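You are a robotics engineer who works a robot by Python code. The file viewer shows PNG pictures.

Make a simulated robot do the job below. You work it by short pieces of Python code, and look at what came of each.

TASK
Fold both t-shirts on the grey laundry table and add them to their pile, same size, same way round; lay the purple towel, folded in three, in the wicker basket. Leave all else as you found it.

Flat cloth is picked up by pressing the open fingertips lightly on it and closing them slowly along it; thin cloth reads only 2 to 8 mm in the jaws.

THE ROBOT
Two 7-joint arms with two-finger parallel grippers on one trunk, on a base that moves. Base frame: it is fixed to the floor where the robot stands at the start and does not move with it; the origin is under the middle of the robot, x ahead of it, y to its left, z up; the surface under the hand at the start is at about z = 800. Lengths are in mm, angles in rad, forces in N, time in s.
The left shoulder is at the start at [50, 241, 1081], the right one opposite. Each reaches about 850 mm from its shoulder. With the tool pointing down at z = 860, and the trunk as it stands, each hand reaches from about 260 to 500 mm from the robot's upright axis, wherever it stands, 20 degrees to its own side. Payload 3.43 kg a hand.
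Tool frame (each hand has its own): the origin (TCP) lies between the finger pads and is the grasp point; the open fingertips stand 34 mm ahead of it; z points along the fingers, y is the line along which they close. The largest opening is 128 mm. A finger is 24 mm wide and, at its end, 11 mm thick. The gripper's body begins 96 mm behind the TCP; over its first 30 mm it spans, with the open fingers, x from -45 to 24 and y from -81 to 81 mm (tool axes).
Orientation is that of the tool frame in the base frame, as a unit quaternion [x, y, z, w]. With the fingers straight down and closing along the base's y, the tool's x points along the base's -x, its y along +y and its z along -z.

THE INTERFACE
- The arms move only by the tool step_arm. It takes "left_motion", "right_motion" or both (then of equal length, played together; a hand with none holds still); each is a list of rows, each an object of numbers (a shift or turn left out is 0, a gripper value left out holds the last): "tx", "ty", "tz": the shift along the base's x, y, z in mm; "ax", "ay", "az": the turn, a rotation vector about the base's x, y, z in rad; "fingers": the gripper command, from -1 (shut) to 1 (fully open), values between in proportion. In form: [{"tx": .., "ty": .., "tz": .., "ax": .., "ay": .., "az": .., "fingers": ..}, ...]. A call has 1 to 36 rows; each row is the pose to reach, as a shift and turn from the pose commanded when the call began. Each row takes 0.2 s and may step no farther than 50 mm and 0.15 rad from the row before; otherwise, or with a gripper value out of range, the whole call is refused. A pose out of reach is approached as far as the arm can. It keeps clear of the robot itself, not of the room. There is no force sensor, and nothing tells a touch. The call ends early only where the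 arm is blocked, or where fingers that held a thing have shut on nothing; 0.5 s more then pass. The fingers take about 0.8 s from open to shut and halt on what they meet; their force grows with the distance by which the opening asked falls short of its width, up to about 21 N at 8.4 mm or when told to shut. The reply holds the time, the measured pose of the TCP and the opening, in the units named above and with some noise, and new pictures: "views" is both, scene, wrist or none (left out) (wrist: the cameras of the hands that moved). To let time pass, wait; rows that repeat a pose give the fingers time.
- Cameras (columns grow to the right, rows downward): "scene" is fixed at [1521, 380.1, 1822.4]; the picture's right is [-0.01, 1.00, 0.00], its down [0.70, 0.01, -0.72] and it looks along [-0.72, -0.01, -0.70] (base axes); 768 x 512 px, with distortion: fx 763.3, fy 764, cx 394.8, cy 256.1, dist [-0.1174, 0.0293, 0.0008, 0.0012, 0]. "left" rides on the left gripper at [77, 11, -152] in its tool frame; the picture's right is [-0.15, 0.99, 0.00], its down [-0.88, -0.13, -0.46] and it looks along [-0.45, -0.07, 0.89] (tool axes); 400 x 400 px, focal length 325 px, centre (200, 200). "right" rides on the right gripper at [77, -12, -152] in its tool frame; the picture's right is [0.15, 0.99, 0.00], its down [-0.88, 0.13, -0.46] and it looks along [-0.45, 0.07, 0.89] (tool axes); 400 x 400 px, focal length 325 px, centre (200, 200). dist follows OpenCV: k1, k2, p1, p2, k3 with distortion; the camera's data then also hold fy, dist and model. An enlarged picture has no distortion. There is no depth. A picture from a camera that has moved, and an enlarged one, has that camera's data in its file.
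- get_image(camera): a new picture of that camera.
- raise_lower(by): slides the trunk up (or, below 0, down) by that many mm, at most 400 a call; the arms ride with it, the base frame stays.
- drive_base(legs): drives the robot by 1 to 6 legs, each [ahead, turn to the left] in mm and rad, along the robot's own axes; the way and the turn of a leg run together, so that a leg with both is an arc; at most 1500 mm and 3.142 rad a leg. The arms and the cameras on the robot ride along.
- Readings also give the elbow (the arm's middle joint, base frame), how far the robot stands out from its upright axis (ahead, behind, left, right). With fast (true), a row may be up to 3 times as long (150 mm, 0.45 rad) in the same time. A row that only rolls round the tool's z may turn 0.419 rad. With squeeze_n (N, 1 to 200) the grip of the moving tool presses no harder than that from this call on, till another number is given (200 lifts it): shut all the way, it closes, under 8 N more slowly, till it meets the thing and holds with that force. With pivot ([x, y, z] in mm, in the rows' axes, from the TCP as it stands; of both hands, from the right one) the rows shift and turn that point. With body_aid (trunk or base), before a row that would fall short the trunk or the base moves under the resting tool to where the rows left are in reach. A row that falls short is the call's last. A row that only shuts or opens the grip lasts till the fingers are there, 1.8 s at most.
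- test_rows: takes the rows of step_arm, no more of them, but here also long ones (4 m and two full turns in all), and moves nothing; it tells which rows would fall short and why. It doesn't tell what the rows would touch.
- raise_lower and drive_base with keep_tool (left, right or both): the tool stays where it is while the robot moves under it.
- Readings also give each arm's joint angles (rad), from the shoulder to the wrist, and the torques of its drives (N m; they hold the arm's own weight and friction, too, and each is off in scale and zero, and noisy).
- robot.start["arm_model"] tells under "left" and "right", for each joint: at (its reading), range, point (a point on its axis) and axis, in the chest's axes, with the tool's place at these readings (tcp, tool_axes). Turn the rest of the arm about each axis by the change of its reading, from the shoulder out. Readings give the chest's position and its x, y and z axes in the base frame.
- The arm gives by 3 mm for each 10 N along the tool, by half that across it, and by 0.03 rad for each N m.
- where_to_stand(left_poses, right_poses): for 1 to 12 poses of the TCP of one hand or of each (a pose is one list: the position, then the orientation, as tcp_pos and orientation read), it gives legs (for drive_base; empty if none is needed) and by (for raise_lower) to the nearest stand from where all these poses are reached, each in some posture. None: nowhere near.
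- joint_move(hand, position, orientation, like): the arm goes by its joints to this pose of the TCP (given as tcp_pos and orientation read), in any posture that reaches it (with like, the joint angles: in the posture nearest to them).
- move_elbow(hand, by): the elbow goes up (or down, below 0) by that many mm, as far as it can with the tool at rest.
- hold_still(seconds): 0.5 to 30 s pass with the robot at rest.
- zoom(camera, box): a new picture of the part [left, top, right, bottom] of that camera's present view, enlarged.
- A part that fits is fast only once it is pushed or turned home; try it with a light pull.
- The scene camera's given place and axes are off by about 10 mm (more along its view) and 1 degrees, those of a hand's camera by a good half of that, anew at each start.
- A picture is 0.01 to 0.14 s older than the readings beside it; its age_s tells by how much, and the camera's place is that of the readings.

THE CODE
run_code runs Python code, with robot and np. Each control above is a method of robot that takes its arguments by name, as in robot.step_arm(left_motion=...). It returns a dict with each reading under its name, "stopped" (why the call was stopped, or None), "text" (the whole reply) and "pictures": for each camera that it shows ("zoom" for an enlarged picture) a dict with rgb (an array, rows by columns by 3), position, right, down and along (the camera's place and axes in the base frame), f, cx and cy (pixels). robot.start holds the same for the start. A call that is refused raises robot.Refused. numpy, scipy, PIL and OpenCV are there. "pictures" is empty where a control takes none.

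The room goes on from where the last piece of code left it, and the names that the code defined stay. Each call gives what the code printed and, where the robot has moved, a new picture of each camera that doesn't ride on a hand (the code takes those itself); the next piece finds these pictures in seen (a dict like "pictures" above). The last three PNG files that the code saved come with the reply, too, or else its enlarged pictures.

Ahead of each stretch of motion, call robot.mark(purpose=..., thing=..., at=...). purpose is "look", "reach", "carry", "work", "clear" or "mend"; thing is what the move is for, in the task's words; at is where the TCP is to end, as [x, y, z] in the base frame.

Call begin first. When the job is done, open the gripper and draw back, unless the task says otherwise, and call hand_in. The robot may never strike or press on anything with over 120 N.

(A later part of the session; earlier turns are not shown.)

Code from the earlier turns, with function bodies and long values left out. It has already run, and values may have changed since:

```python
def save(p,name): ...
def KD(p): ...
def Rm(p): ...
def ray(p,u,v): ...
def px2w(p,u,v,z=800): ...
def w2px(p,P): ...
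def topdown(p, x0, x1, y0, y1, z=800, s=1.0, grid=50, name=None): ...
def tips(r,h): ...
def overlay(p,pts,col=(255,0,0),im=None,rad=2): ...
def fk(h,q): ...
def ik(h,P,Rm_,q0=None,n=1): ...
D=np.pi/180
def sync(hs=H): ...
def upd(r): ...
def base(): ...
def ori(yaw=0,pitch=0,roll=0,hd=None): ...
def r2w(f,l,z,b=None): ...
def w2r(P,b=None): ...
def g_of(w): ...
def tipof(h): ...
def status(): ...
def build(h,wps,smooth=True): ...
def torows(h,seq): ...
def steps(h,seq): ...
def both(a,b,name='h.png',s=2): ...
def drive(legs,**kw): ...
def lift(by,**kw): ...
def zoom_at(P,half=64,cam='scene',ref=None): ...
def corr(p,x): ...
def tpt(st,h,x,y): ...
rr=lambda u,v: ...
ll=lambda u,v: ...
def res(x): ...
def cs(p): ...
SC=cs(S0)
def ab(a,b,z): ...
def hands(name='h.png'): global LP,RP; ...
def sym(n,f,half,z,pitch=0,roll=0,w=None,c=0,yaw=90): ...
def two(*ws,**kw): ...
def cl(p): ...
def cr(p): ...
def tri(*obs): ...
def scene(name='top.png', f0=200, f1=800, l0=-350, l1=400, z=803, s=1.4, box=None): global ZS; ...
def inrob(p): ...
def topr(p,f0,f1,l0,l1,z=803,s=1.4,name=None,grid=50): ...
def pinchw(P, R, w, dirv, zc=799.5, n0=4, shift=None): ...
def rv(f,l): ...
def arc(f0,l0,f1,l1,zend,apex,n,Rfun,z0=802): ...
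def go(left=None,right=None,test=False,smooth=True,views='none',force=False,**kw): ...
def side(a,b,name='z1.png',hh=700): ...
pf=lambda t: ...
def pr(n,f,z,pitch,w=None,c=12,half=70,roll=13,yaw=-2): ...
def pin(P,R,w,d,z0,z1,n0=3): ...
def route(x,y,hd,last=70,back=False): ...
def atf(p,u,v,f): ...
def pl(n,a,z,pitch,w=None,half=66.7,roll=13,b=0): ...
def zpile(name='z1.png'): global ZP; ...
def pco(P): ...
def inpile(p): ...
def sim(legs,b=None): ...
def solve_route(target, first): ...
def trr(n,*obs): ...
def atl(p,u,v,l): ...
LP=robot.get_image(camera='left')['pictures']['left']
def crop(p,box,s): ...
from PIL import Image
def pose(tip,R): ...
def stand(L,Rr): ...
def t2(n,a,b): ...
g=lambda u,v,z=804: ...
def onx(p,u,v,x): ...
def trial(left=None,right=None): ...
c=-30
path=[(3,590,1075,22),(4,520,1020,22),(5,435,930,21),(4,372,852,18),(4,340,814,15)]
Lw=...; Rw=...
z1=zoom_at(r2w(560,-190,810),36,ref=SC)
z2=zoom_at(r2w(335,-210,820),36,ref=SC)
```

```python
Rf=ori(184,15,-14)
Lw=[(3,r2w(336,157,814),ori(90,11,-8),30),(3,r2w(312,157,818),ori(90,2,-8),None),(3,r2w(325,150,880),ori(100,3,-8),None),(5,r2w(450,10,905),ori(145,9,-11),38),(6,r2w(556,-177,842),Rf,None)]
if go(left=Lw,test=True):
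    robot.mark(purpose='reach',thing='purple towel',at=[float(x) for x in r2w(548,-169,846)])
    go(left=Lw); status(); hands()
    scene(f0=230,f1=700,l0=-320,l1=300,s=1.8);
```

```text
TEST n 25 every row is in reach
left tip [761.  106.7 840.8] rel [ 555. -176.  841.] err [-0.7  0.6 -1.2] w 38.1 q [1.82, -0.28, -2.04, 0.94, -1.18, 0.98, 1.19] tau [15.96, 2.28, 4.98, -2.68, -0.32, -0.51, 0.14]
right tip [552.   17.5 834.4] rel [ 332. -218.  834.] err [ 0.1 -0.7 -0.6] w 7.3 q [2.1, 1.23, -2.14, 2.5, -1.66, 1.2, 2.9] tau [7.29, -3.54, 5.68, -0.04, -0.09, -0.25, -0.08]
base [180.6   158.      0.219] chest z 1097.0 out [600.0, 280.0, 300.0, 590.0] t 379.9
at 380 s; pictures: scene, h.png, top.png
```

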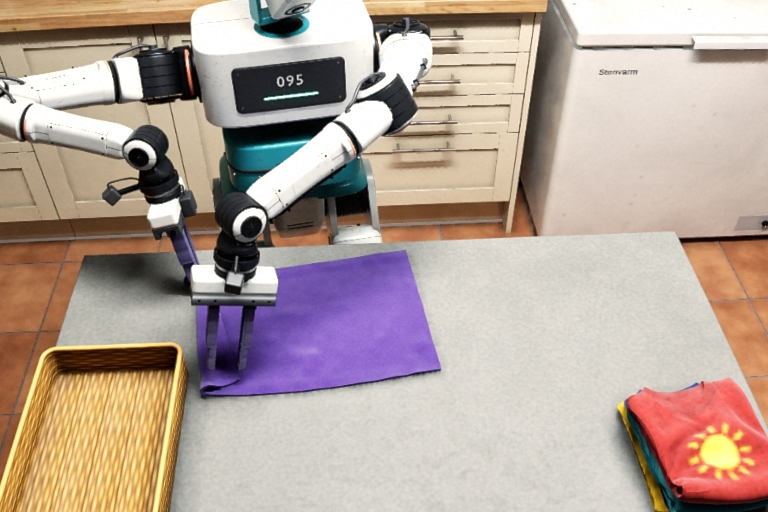

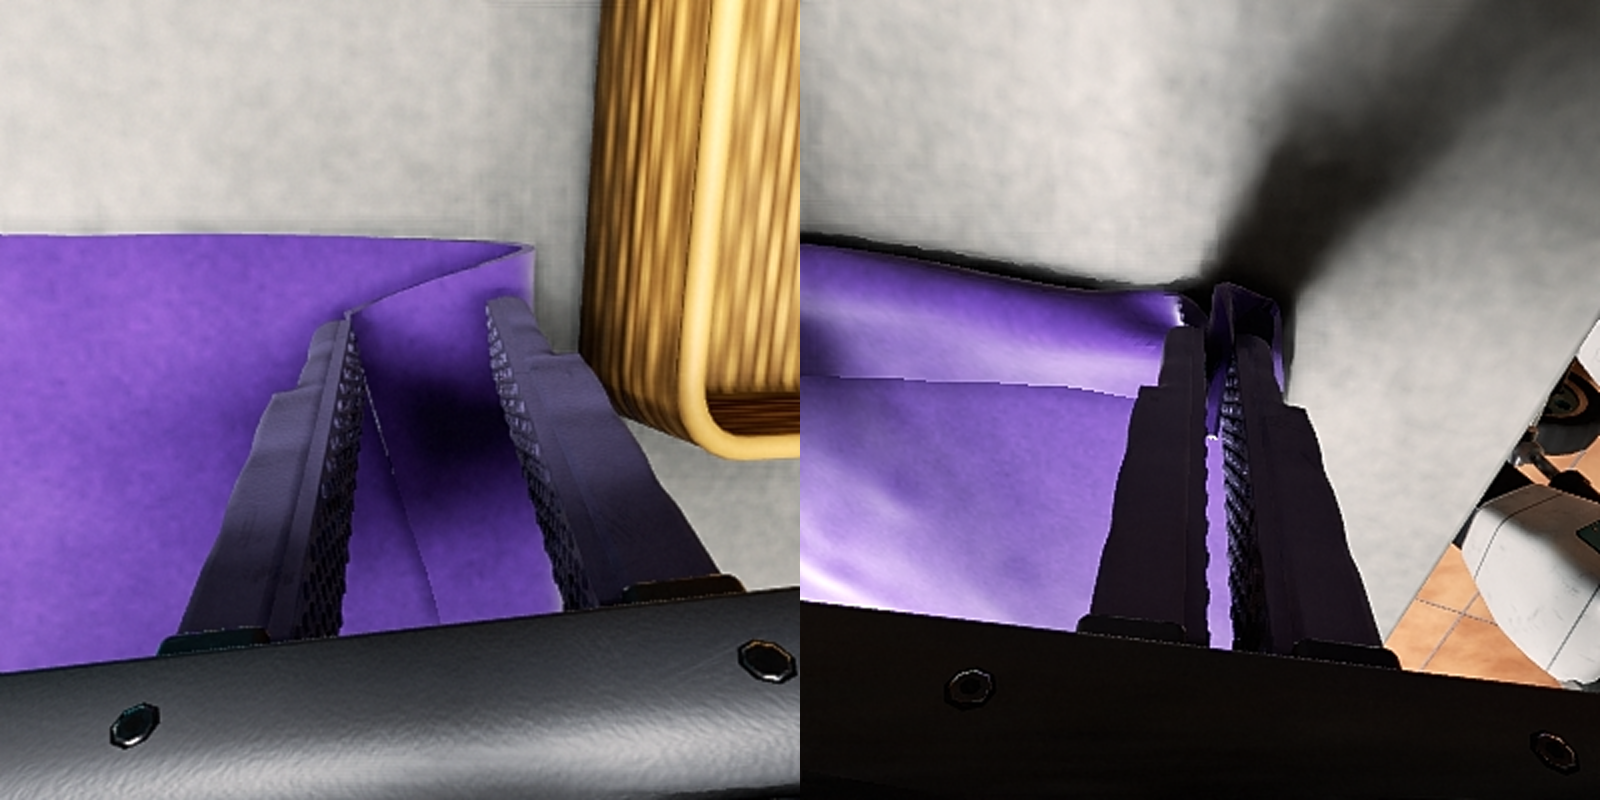

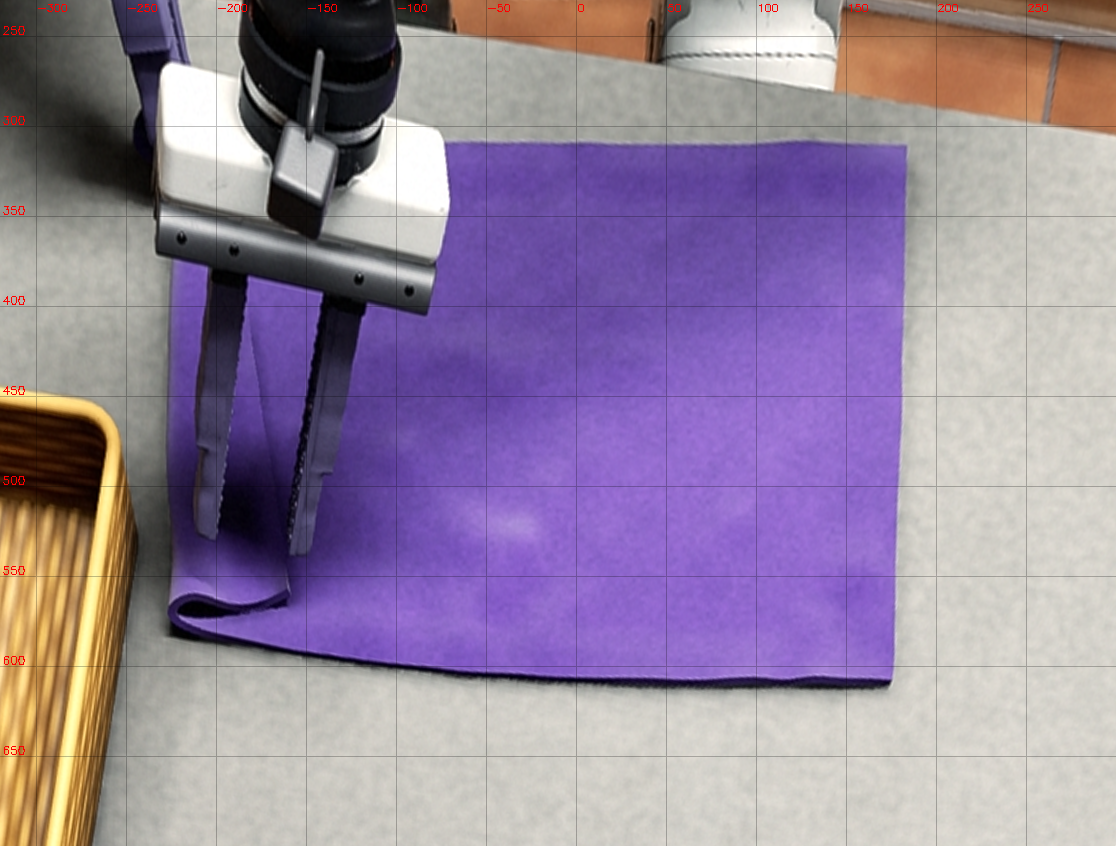

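```python
A=cs(z1); p=cl(LP)
trr('corner',(A,(584,236)),(p,ll(348,316)))
trr('loop',(A,(170,372)),(p,ll(528,249)))
trr('top',(A,(270,298)),(p,ll(478,266)))
print([w2r(np.array(px2w(p,*ll(u,v),809)).ravel()).round() for u,v in [(365,380),(390,455),(438,620)]])
```

```text
corner [ 565. -160.  812.] [np.float64(1.0), np.float64(1.0)]
loop [ 579. -224.  813.] [np.float64(0.7), np.float64(0.7)]
top [ 575. -205.  821.] [np.float64(1.4), np.float64(1.4)]
[array([ 543., -163.,  809.]), array([ 515., -168.,  809.]), array([ 447., -177.,  809.])]
at 380 s; pictures: none, as the robot has not moved
```

```python
go(left=[(3,r2w(549,-176,814),None,None),(1,None,None,None),(7,r2w(550,-187,811),None,0),(2,None,None,None)])
status(); hands()
z1=zoom_at(r2w(555,-180,820),40,ref=SC); save(z1,'z1.png')
```

```text
left tip [757.7  95.7 810.7] rel [ 550. -186.  811.] err [-0.3  0.7 -0.3] w 5.7 q [1.73, -0.31, -2.0, 0.91, -1.29, 0.98, 1.22] tau [14.61, 0.96, 5.26, -2.16, -0.12, -0.41, 0.07]
right tip [552.   17.3 834.3] rel [ 332. -218.  834.] err [ 0.1 -0.9 -0.7] w 7.2 q [2.1, 1.23, -2.14, 2.5, -1.67, 1.2, 2.91] tau [7.6, -4.01, 5.7, 0.08, -0.12, -0.17, -0.07]
base [180.6   158.      0.219] chest z 1098.6 out [590.0, 280.0, 300.0, 590.0] t 388.1
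at 388 s; pictures: scene, h.png, z1.png
```

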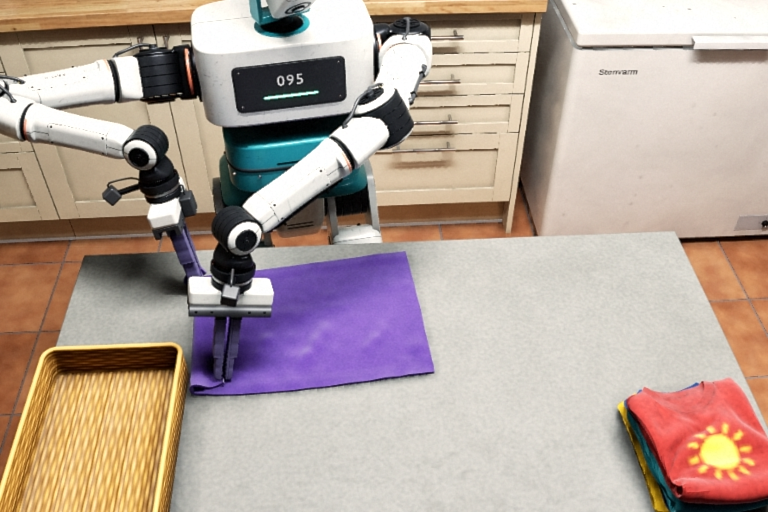

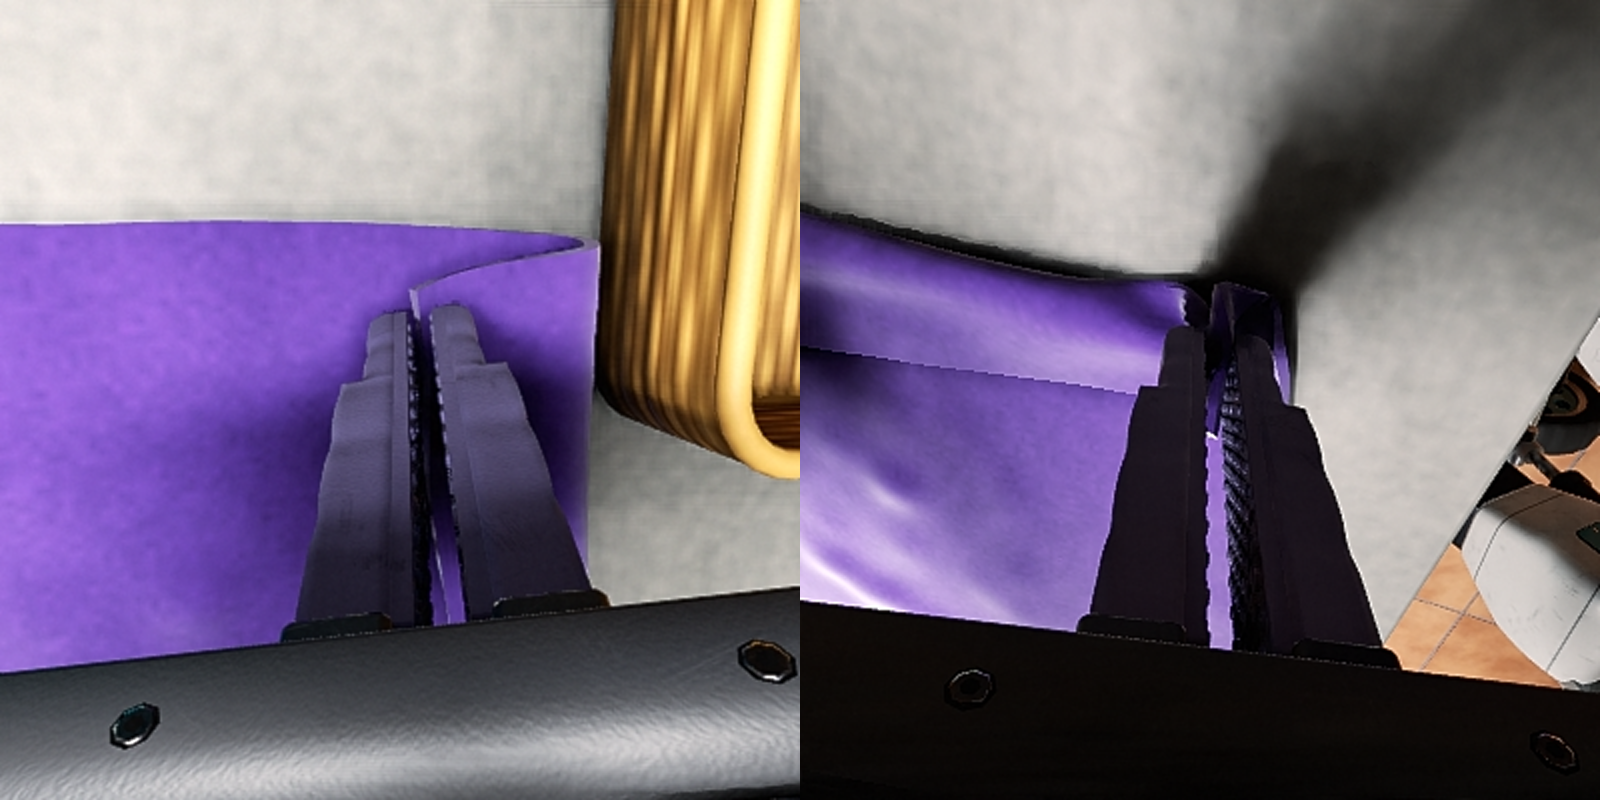

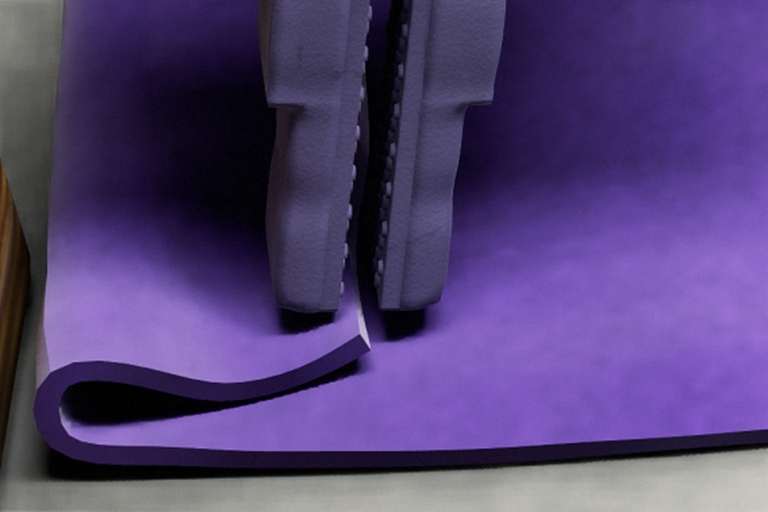

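```python
scene(f0=230,f1=700,l0=-320,l1=300,s=1.8);
zl=robot.zoom(camera='left',box=[170,120,260,210])['pictures']['zoom']
Image.fromarray(zl['rgb']).resize((800,800),Image.LANCZOS).save('z1.png')
```

```text
at 388 s; pictures: top.png, z1.png
```

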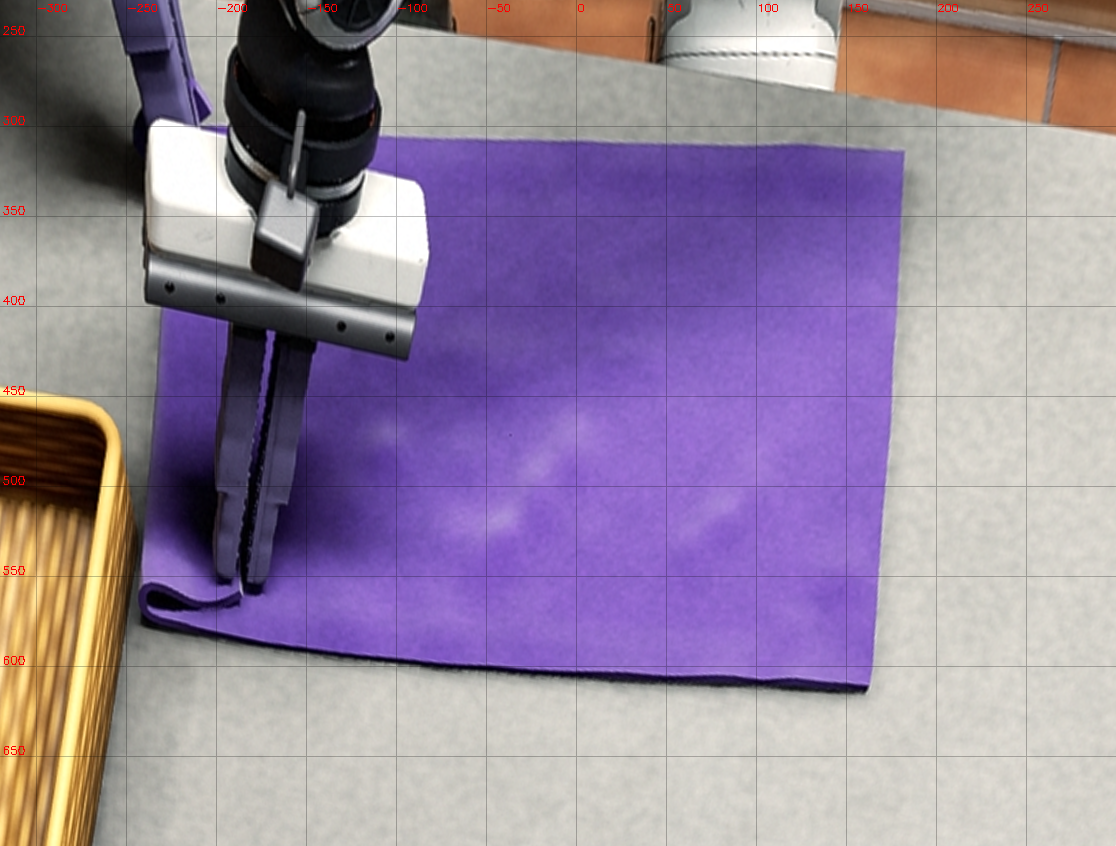

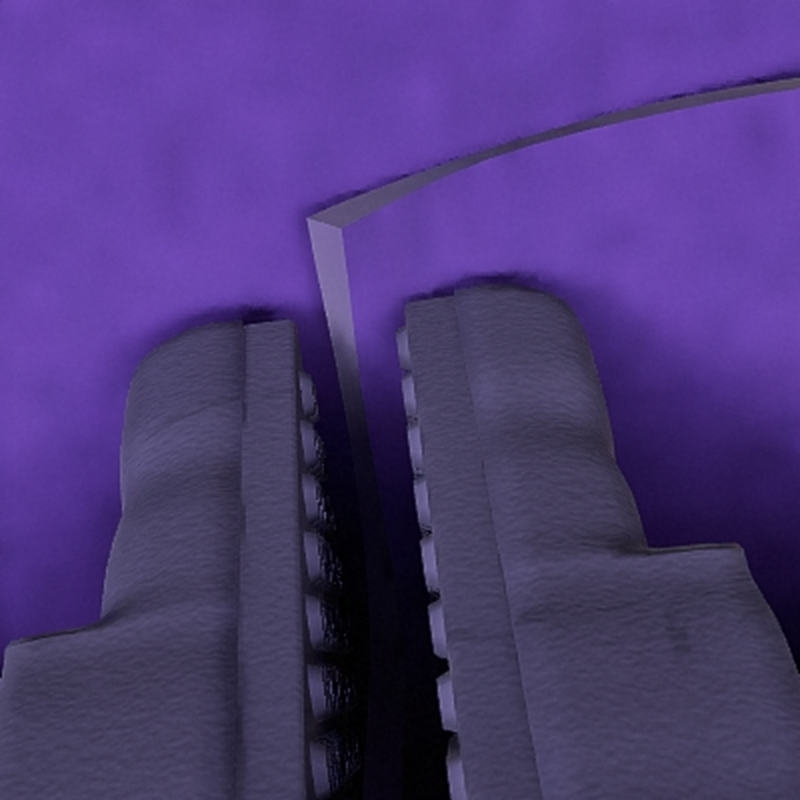

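```python
robot.mark(purpose='work',thing='purple towel',at=[float(x) for x in r2w(570,-15,852)])
go(left=[(5,r2w(553,-178,858),None,None)],right=[(5,r2w(326,-196,868),None,None)])
status(); hands()
z1=zoom_at(r2w(470,-150,830),130,ref=SC); Image.fromarray(z1['rgb']).resize((1152,768),Image.LANCZOS).save('z1.png')
```

```text
left tip [758.2 105.3 857.4] rel [ 552. -177.  857.] err [-0.7  0.7 -0.6] w 2.9 q [1.81, -0.26, -1.94, 0.95, -1.25, 1.04, 1.2] tau [15.36, 1.88, 5.03, -2.72, -0.33, -0.49, 0.1]
right tip [543.6  37.5 866.8] rel [ 328. -197.  867.] err [ 2.3  0.1 -1.2] w 7.3 q [2.15, 1.14, -2.05, 2.51, -1.53, 1.24, 2.97] tau [7.39, -3.51, 5.54, -0.56, -0.06, -0.2, -0.08]
base [180.6   158.      0.219] chest z 1098.6 out [600.0, 280.0, 300.0, 580.0] t 389.7
at 390 s; pictures: scene, h.png, z1.png
```

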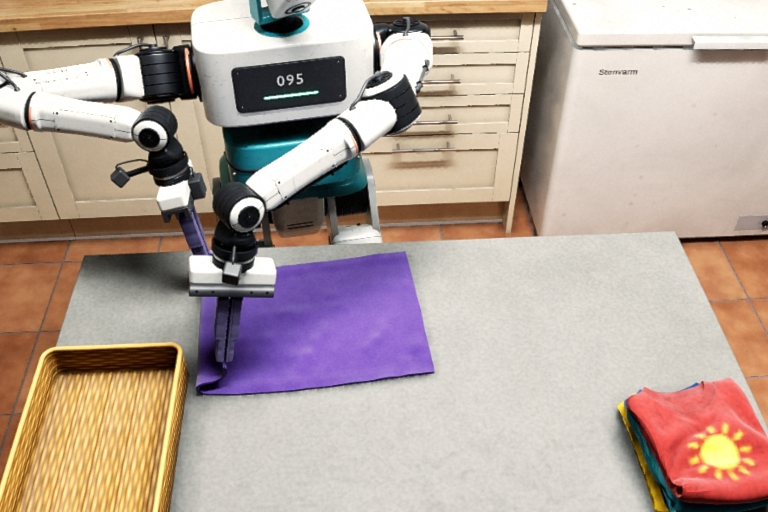

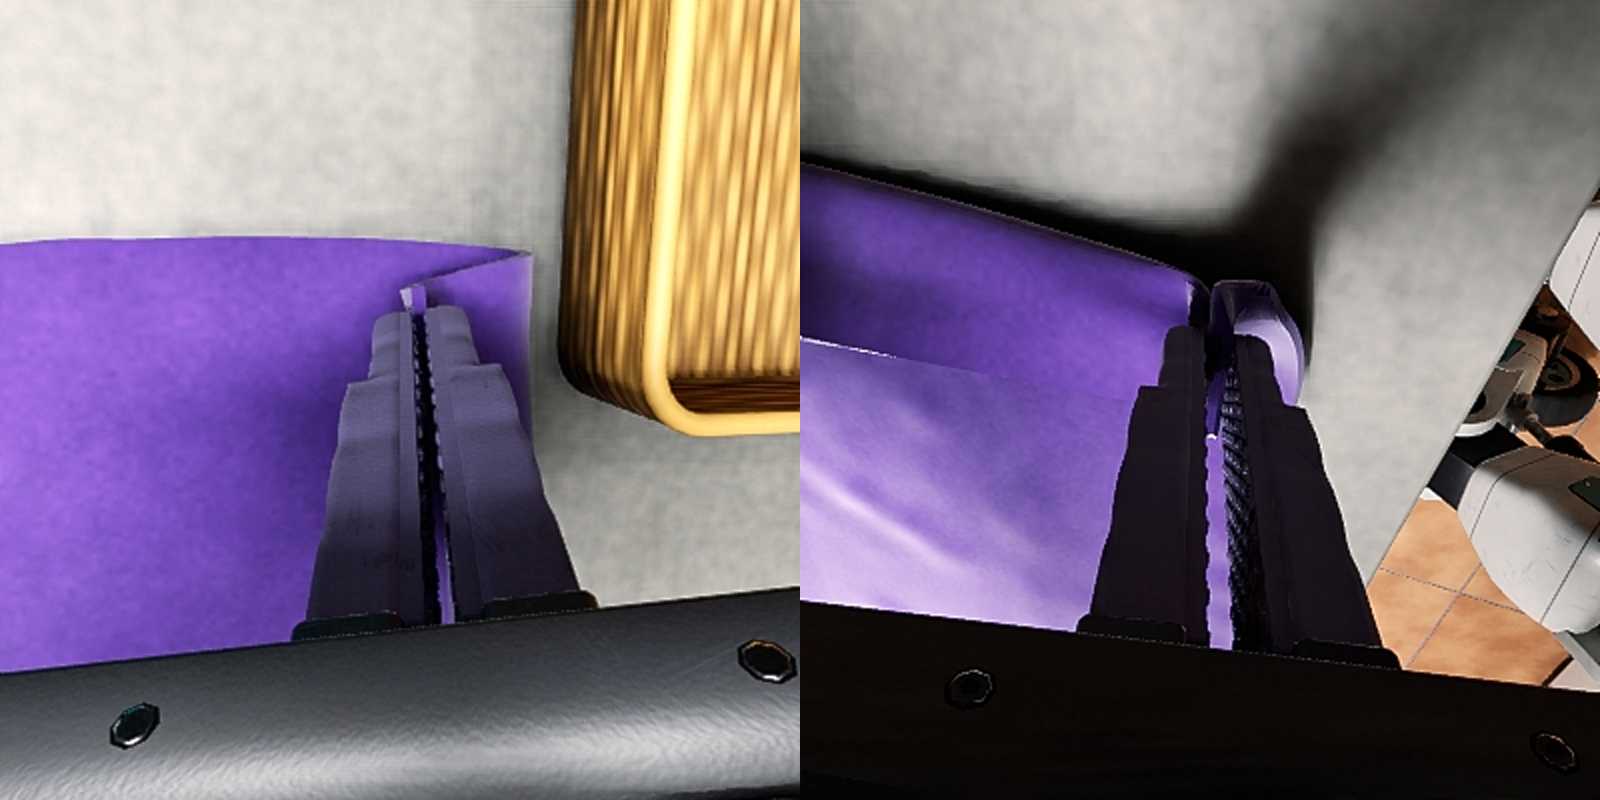

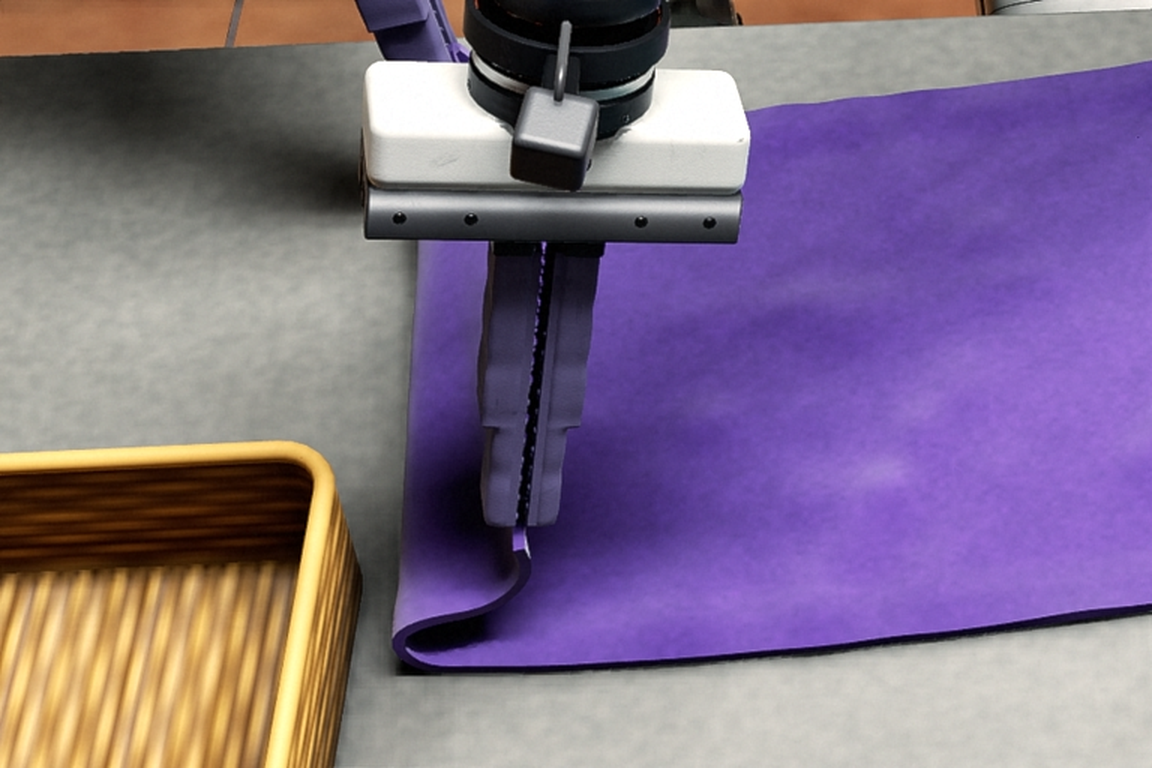

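```python
Lw=[(4,r2w(564,-125,890),ori(182,13,-11),None),(4,r2w(574,-62,875),ori(179,11,-8),None),(5,r2w(580,-14,822),ori(177,10,-6),None)]
Rw=[(4,r2w(332,-128,900),ori(-272,9,8),None),(4,r2w(338,-58,882),ori(-271,8,7),None),(5,r2w(340,-8,824),ori(-271,7,6),None)]
go(left=Lw,right=Rw); status(); hands()
scene(f0=230,f1=700,l0=-320,l1=300,s=1.8);
```

```text
left tip [749.  270.7 820.5] rel [579. -13. 820.] err [-0.6  0.2 -1.5] w 2.9 q [1.8, 0.06, -2.01, 1.15, -1.27, 1.12, 0.96] tau [17.69, 1.15, 6.21, -3.21, -0.65, -0.43, 0.14]
right tip [514.9 223.4 822.9] rel [341.  -9. 823.] err [ 0.5 -0.5 -1.1] w 8.5 q [2.53, -0.12, -2.43, 2.15, -0.83, 0.4, 3.0] tau [9.16, 3.39, 3.7, -1.21, 0.25, 0.06, -0.11]
base [180.6   158.      0.219] chest z 1097.1 out [640.0, 280.0, 310.0, 300.0] t 392.8
at 393 s; pictures: scene, h.png, top.png
```

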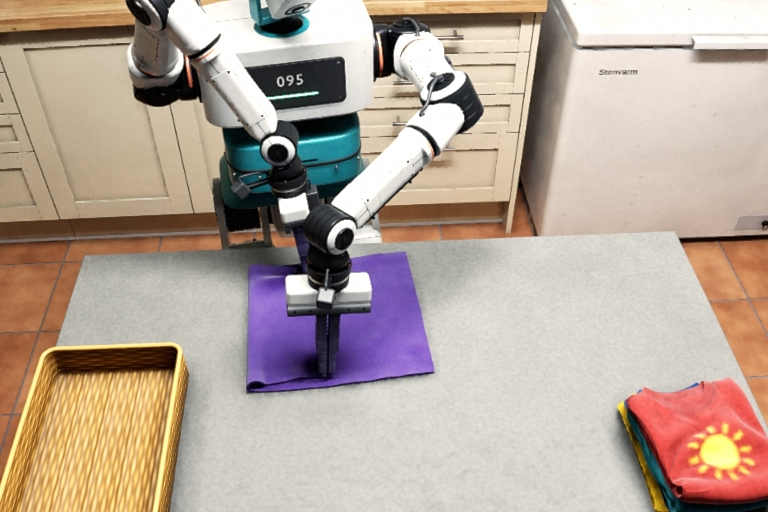

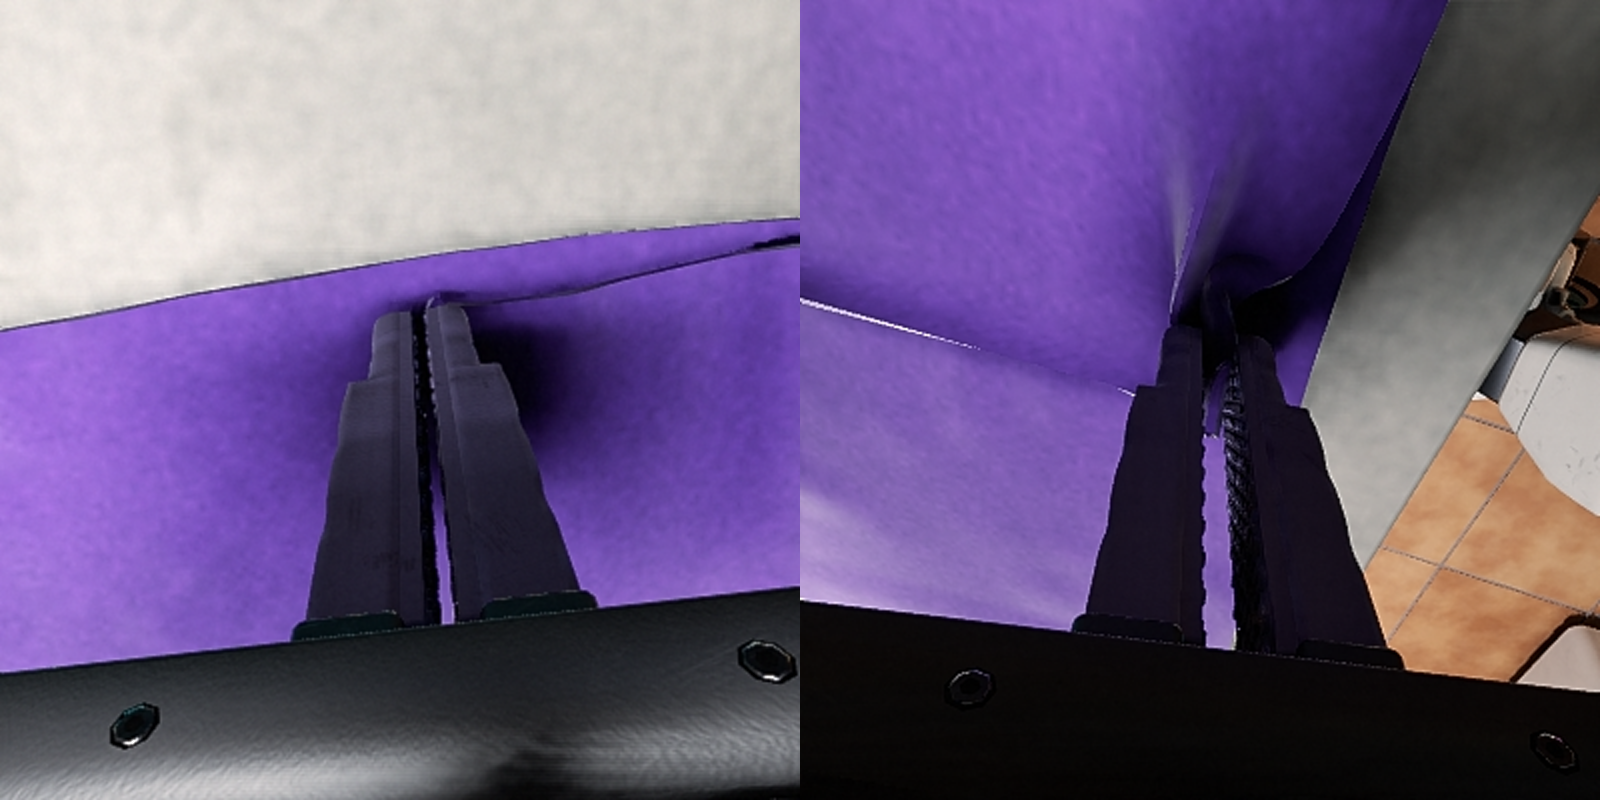

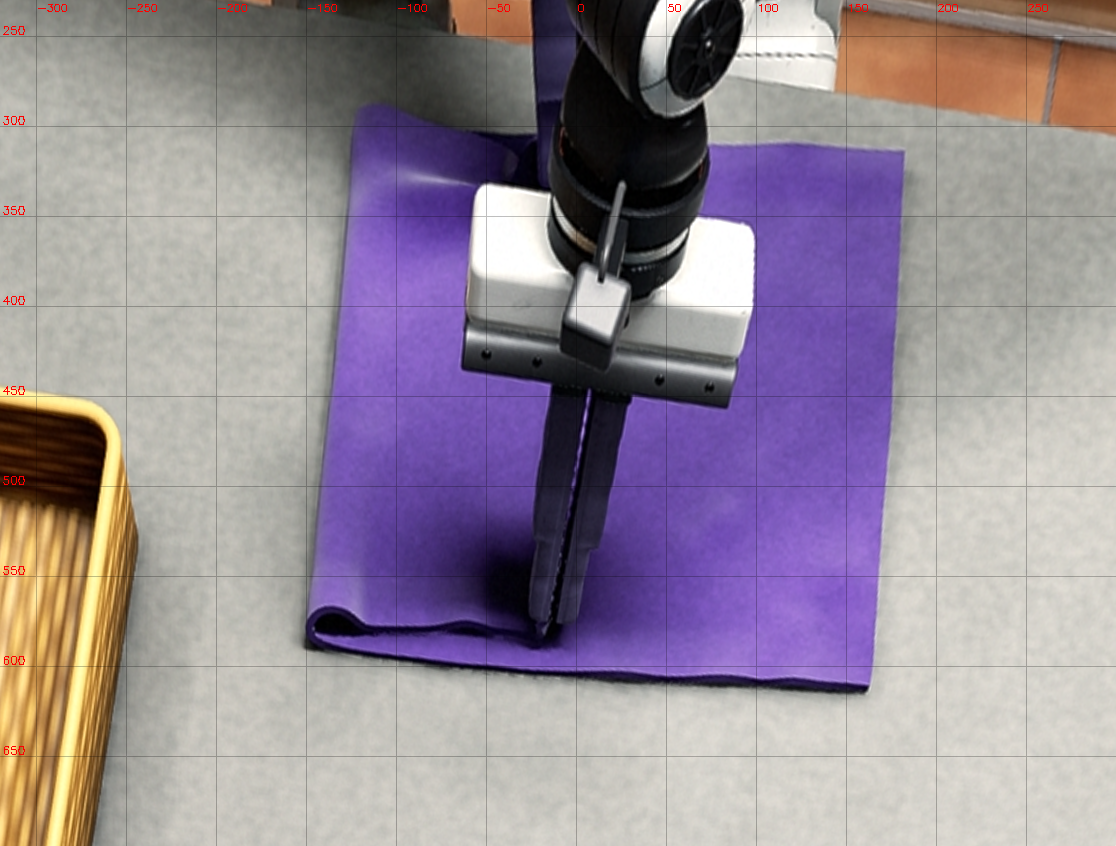

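```python
hd=base()[2]; ht=hd-3.8*D
Lw=[(1,r2w(591,-14,822),None,None),(1,r2w(591,0,830),None,26),(2,r2w(592,80,870),None,46),(2,r2w(590,144,830),ori(180,4,-2,hd=ht),None),(1,r2w(590,144,801),None,None),(3,r2w(583,0,930),ori(180,8,-6,hd=ht),None),(2,r2w(574,-125,835),ori(180,12,-12,hd=ht),None)]
Rw=[(1,r2w(351,-8,824),None,None),(1,r2w(325,-8,826),ori(-265,2,6),30),(2,r2w(330,60,880),ori(-225,2,3),46),(2,r2w(335,160,830),ori(-180,0,0,hd=ht),None),(1,r2w(335,160,801),None,None),(3,r2w(326,20,930),None,None),(2,r2w(318,-105,835),ori(-180,0,-4,hd=ht),None)]
print(trial(left=Lw,right=Rw))
```

```text
every row is in reach
at 393 s; pictures: scene
```

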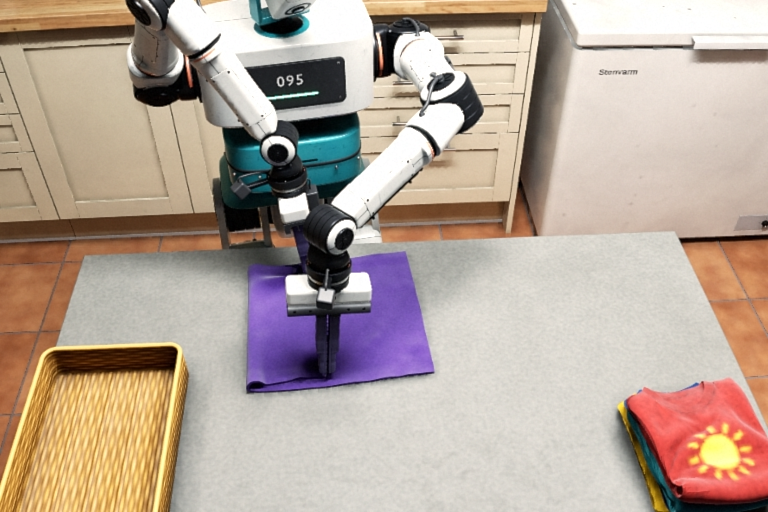

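```python
Lw=[(3,r2w(591,-14,821),None,None),(3,r2w(591,-8,821),None,24),(3,r2w(591,8,826),None,None),(4,r2w(592,75,862),ori(180,7,-4,hd=ht),46),(5,r2w(590,144,835),ori(180,4,-2,hd=ht),None)]
Rw=[(3,r2w(351,-8,823),None,None),(3,r2w(340,-8,822),ori(-270,4,5),34),(3,r2w(312,-8,823),ori(-268,1,4),None),(2,r2w(312,8,858),ori(-255,1,3),None),(4,r2w(328,85,872),ori(-218,0,2,hd=ht),46),(5,r2w(335,160,835),ori(-180,0,0,hd=ht),None)]
if go(left=Lw,right=Rw,test=True):
    robot.mark(purpose='reach',thing='purple towel',at=[float(x) for x in r2w(588,145,835)])
    go(left=Lw,right=Rw); status(); hands()
    scene(f0=230,f1=700,l0=-320,l1=300,s=1.8);
```

```text
TEST n 20 every row is in reach
left tip [724.8 427.4 834.2] rel [590. 145. 834.] err [-0.3  0.4 -0.8] w 45.8 q [1.82, 0.36, -2.02, 1.19, -1.23, 1.27, 0.67] tau [17.0, -0.32, 6.3, -1.94, -0.14, -0.07, 0.09]
right tip [472.8 386.7 833.2] rel [335. 160. 833.] err [-0.2 -0.4 -1.8] w 45.6 q [1.69, -0.26, -1.66, 1.42, -1.44, 1.47, 1.74] tau [12.74, 0.08, 7.4, -0.6, 0.04, 0.08, -0.09]
base [180.6   158.      0.219] chest z 1098.5 out [670.0, 280.0, 410.0, 300.0] t 398.6
at 399 s; pictures: scene, h.png, top.png
```

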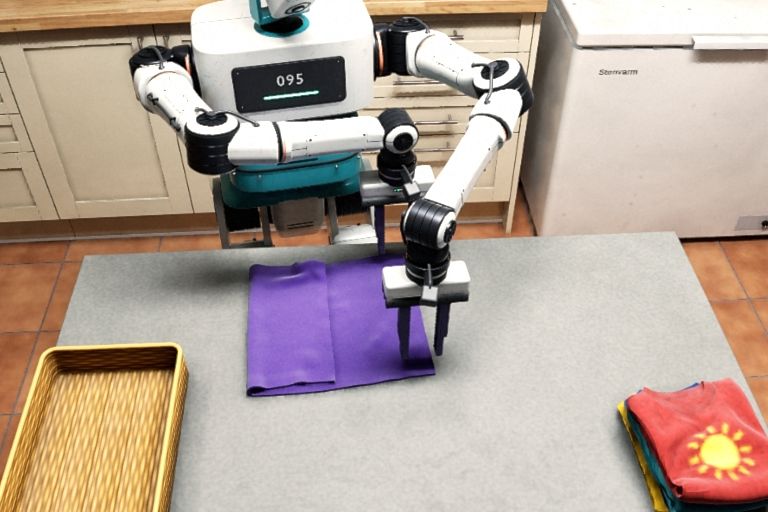

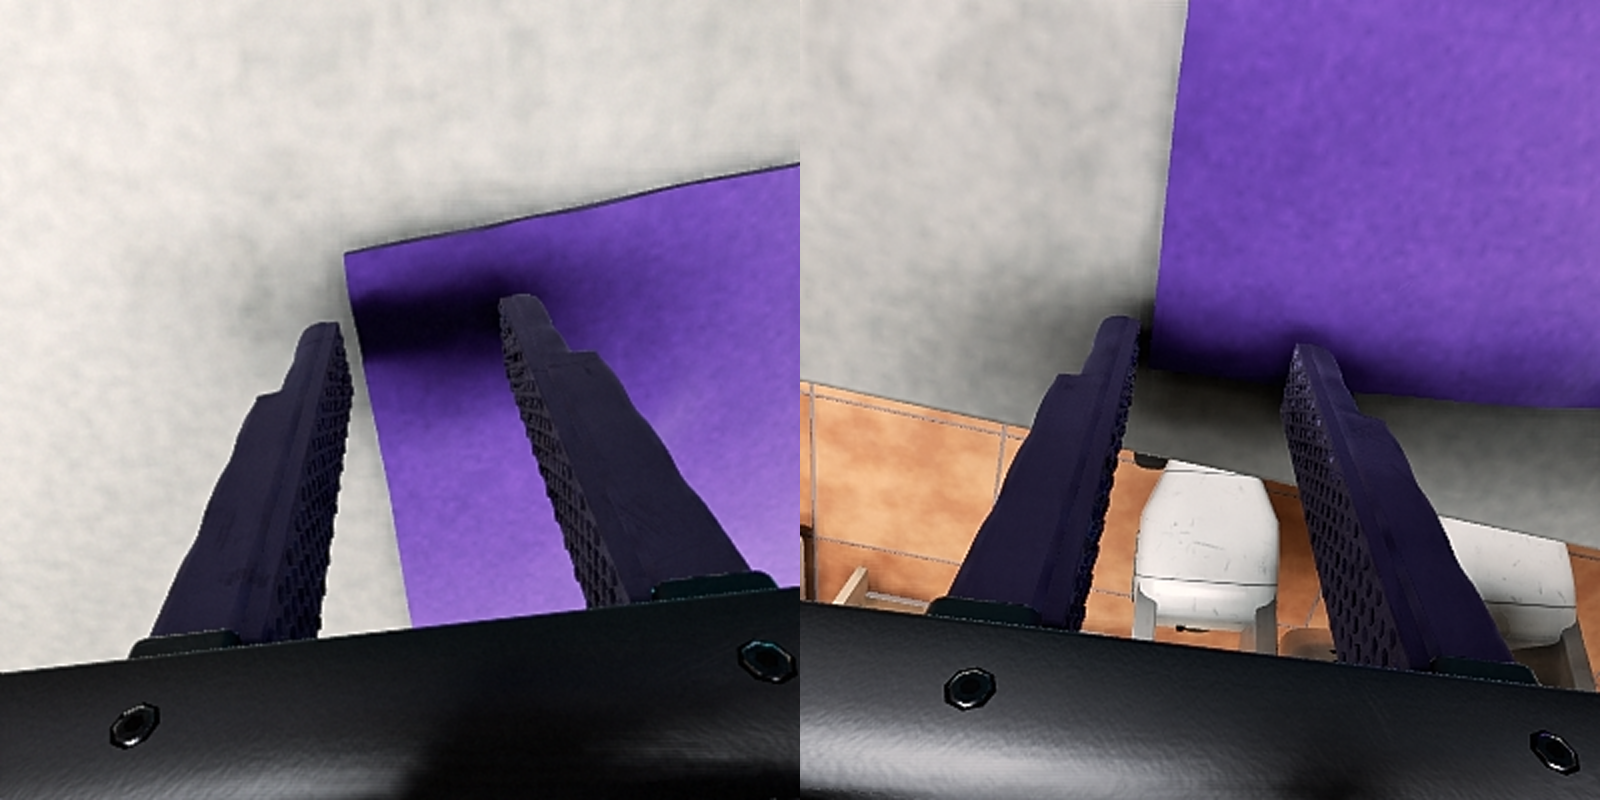

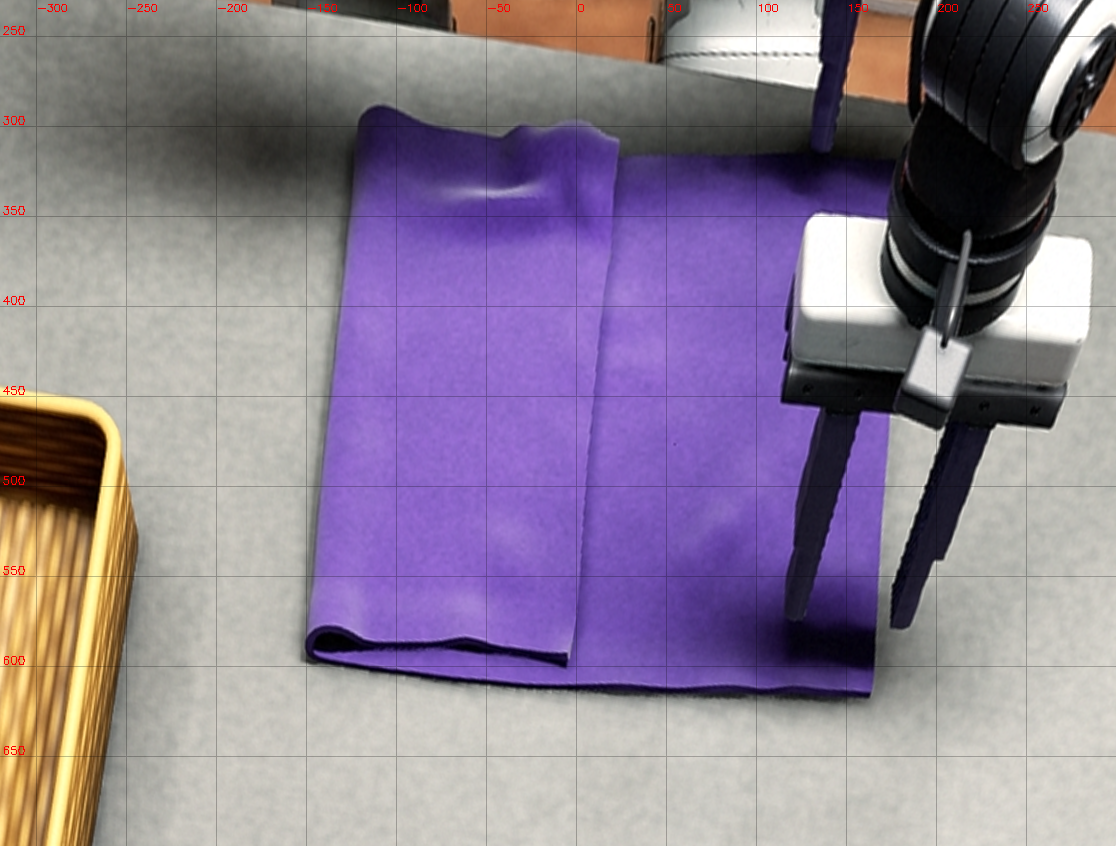

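```python
pl=cl(LP); pr_=cr(RP)
W=lambda p,uv,z=804: w2r(np.array(px2w(p,*uv,z)).ravel()).round(1)
print(W(pl,ll(345,254)),W(pl,ll(365,365)),W(pr_,rr(1150,368)),W(pr_,rr(1165,220)))
Fc=W(pl,ll(345,254)); Nc=W(pr_,rr(1150,368))
u=(Fc-Nc); u/=np.linalg.norm(u); v=np.array([-u[1],u[0],0]); print(u,v)
PL=Fc-21*u-19*v; PR=Nc+21*u-19*v; print(PL,PR)
def pw(P,R): return [(3,r2w(P[0],P[1],801),R,None),(1,None,None,None),(7,r2w(*(P+4*v)[:2],801),None,0),(2,None,None,None)]
go(left=pw(PL,ori(180,3,-1,hd=ht)),right=pw(PR,ori(-180,0,-1,hd=ht))); status(); hands()
```

```text
[615.7 162.2 804. ] [577.2 164.9 804. ] [320.3 180.9 804. ] [371.8 178.9 804. ]
[ 0.9980023  -0.06317753  0.        ] [0.06317753 0.9980023  0.        ]
[593.54157849 144.5646844  804.        ] [340.05767527 160.61122804 804.        ]
left tip [728.1 431.9 803.7] rel [594. 148. 804.] err [ 0.  -0.1  2.7] w 6.2 q [1.76, 0.34, -2.03, 1.13, -1.25, 1.24, 0.65] tau [13.35, -0.44, 4.04, -1.84, -0.32, -0.1, 0.05]
right tip [477.3 391.4 803.4] rel [340. 163. 803.] err [ 0.1 -1.2  2.4] w 8.2 q [1.64, -0.3, -1.72, 1.36, -1.47, 1.44, 1.71] tau [10.14, -0.48, 5.19, -0.25, -0.1, -0.71, -0.05]
base [180.5   158.      0.219] chest z 1098.5 out [680.0, 280.0, 400.0, 300.0] t 403.5
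at 404 s; pictures: scene, h.png
```

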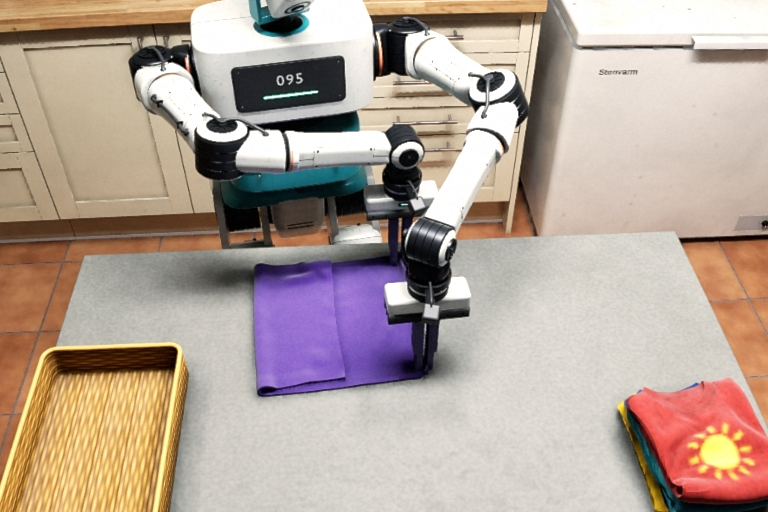

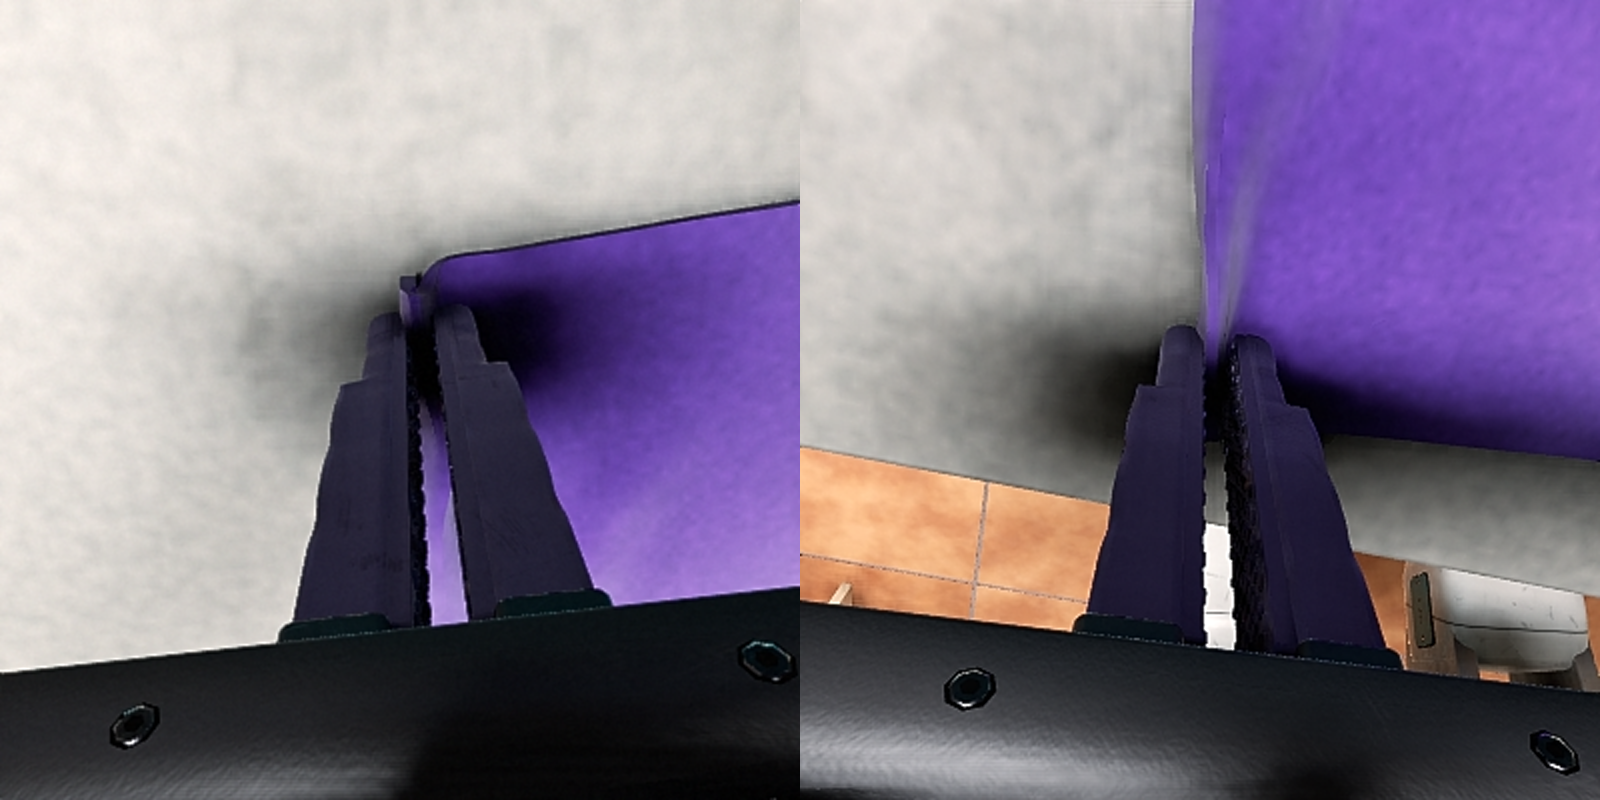

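```python
scene(f0=230,f1=700,l0=-320,l1=300,s=1.8);
```

```text
at 404 s; pictures: top.png
```

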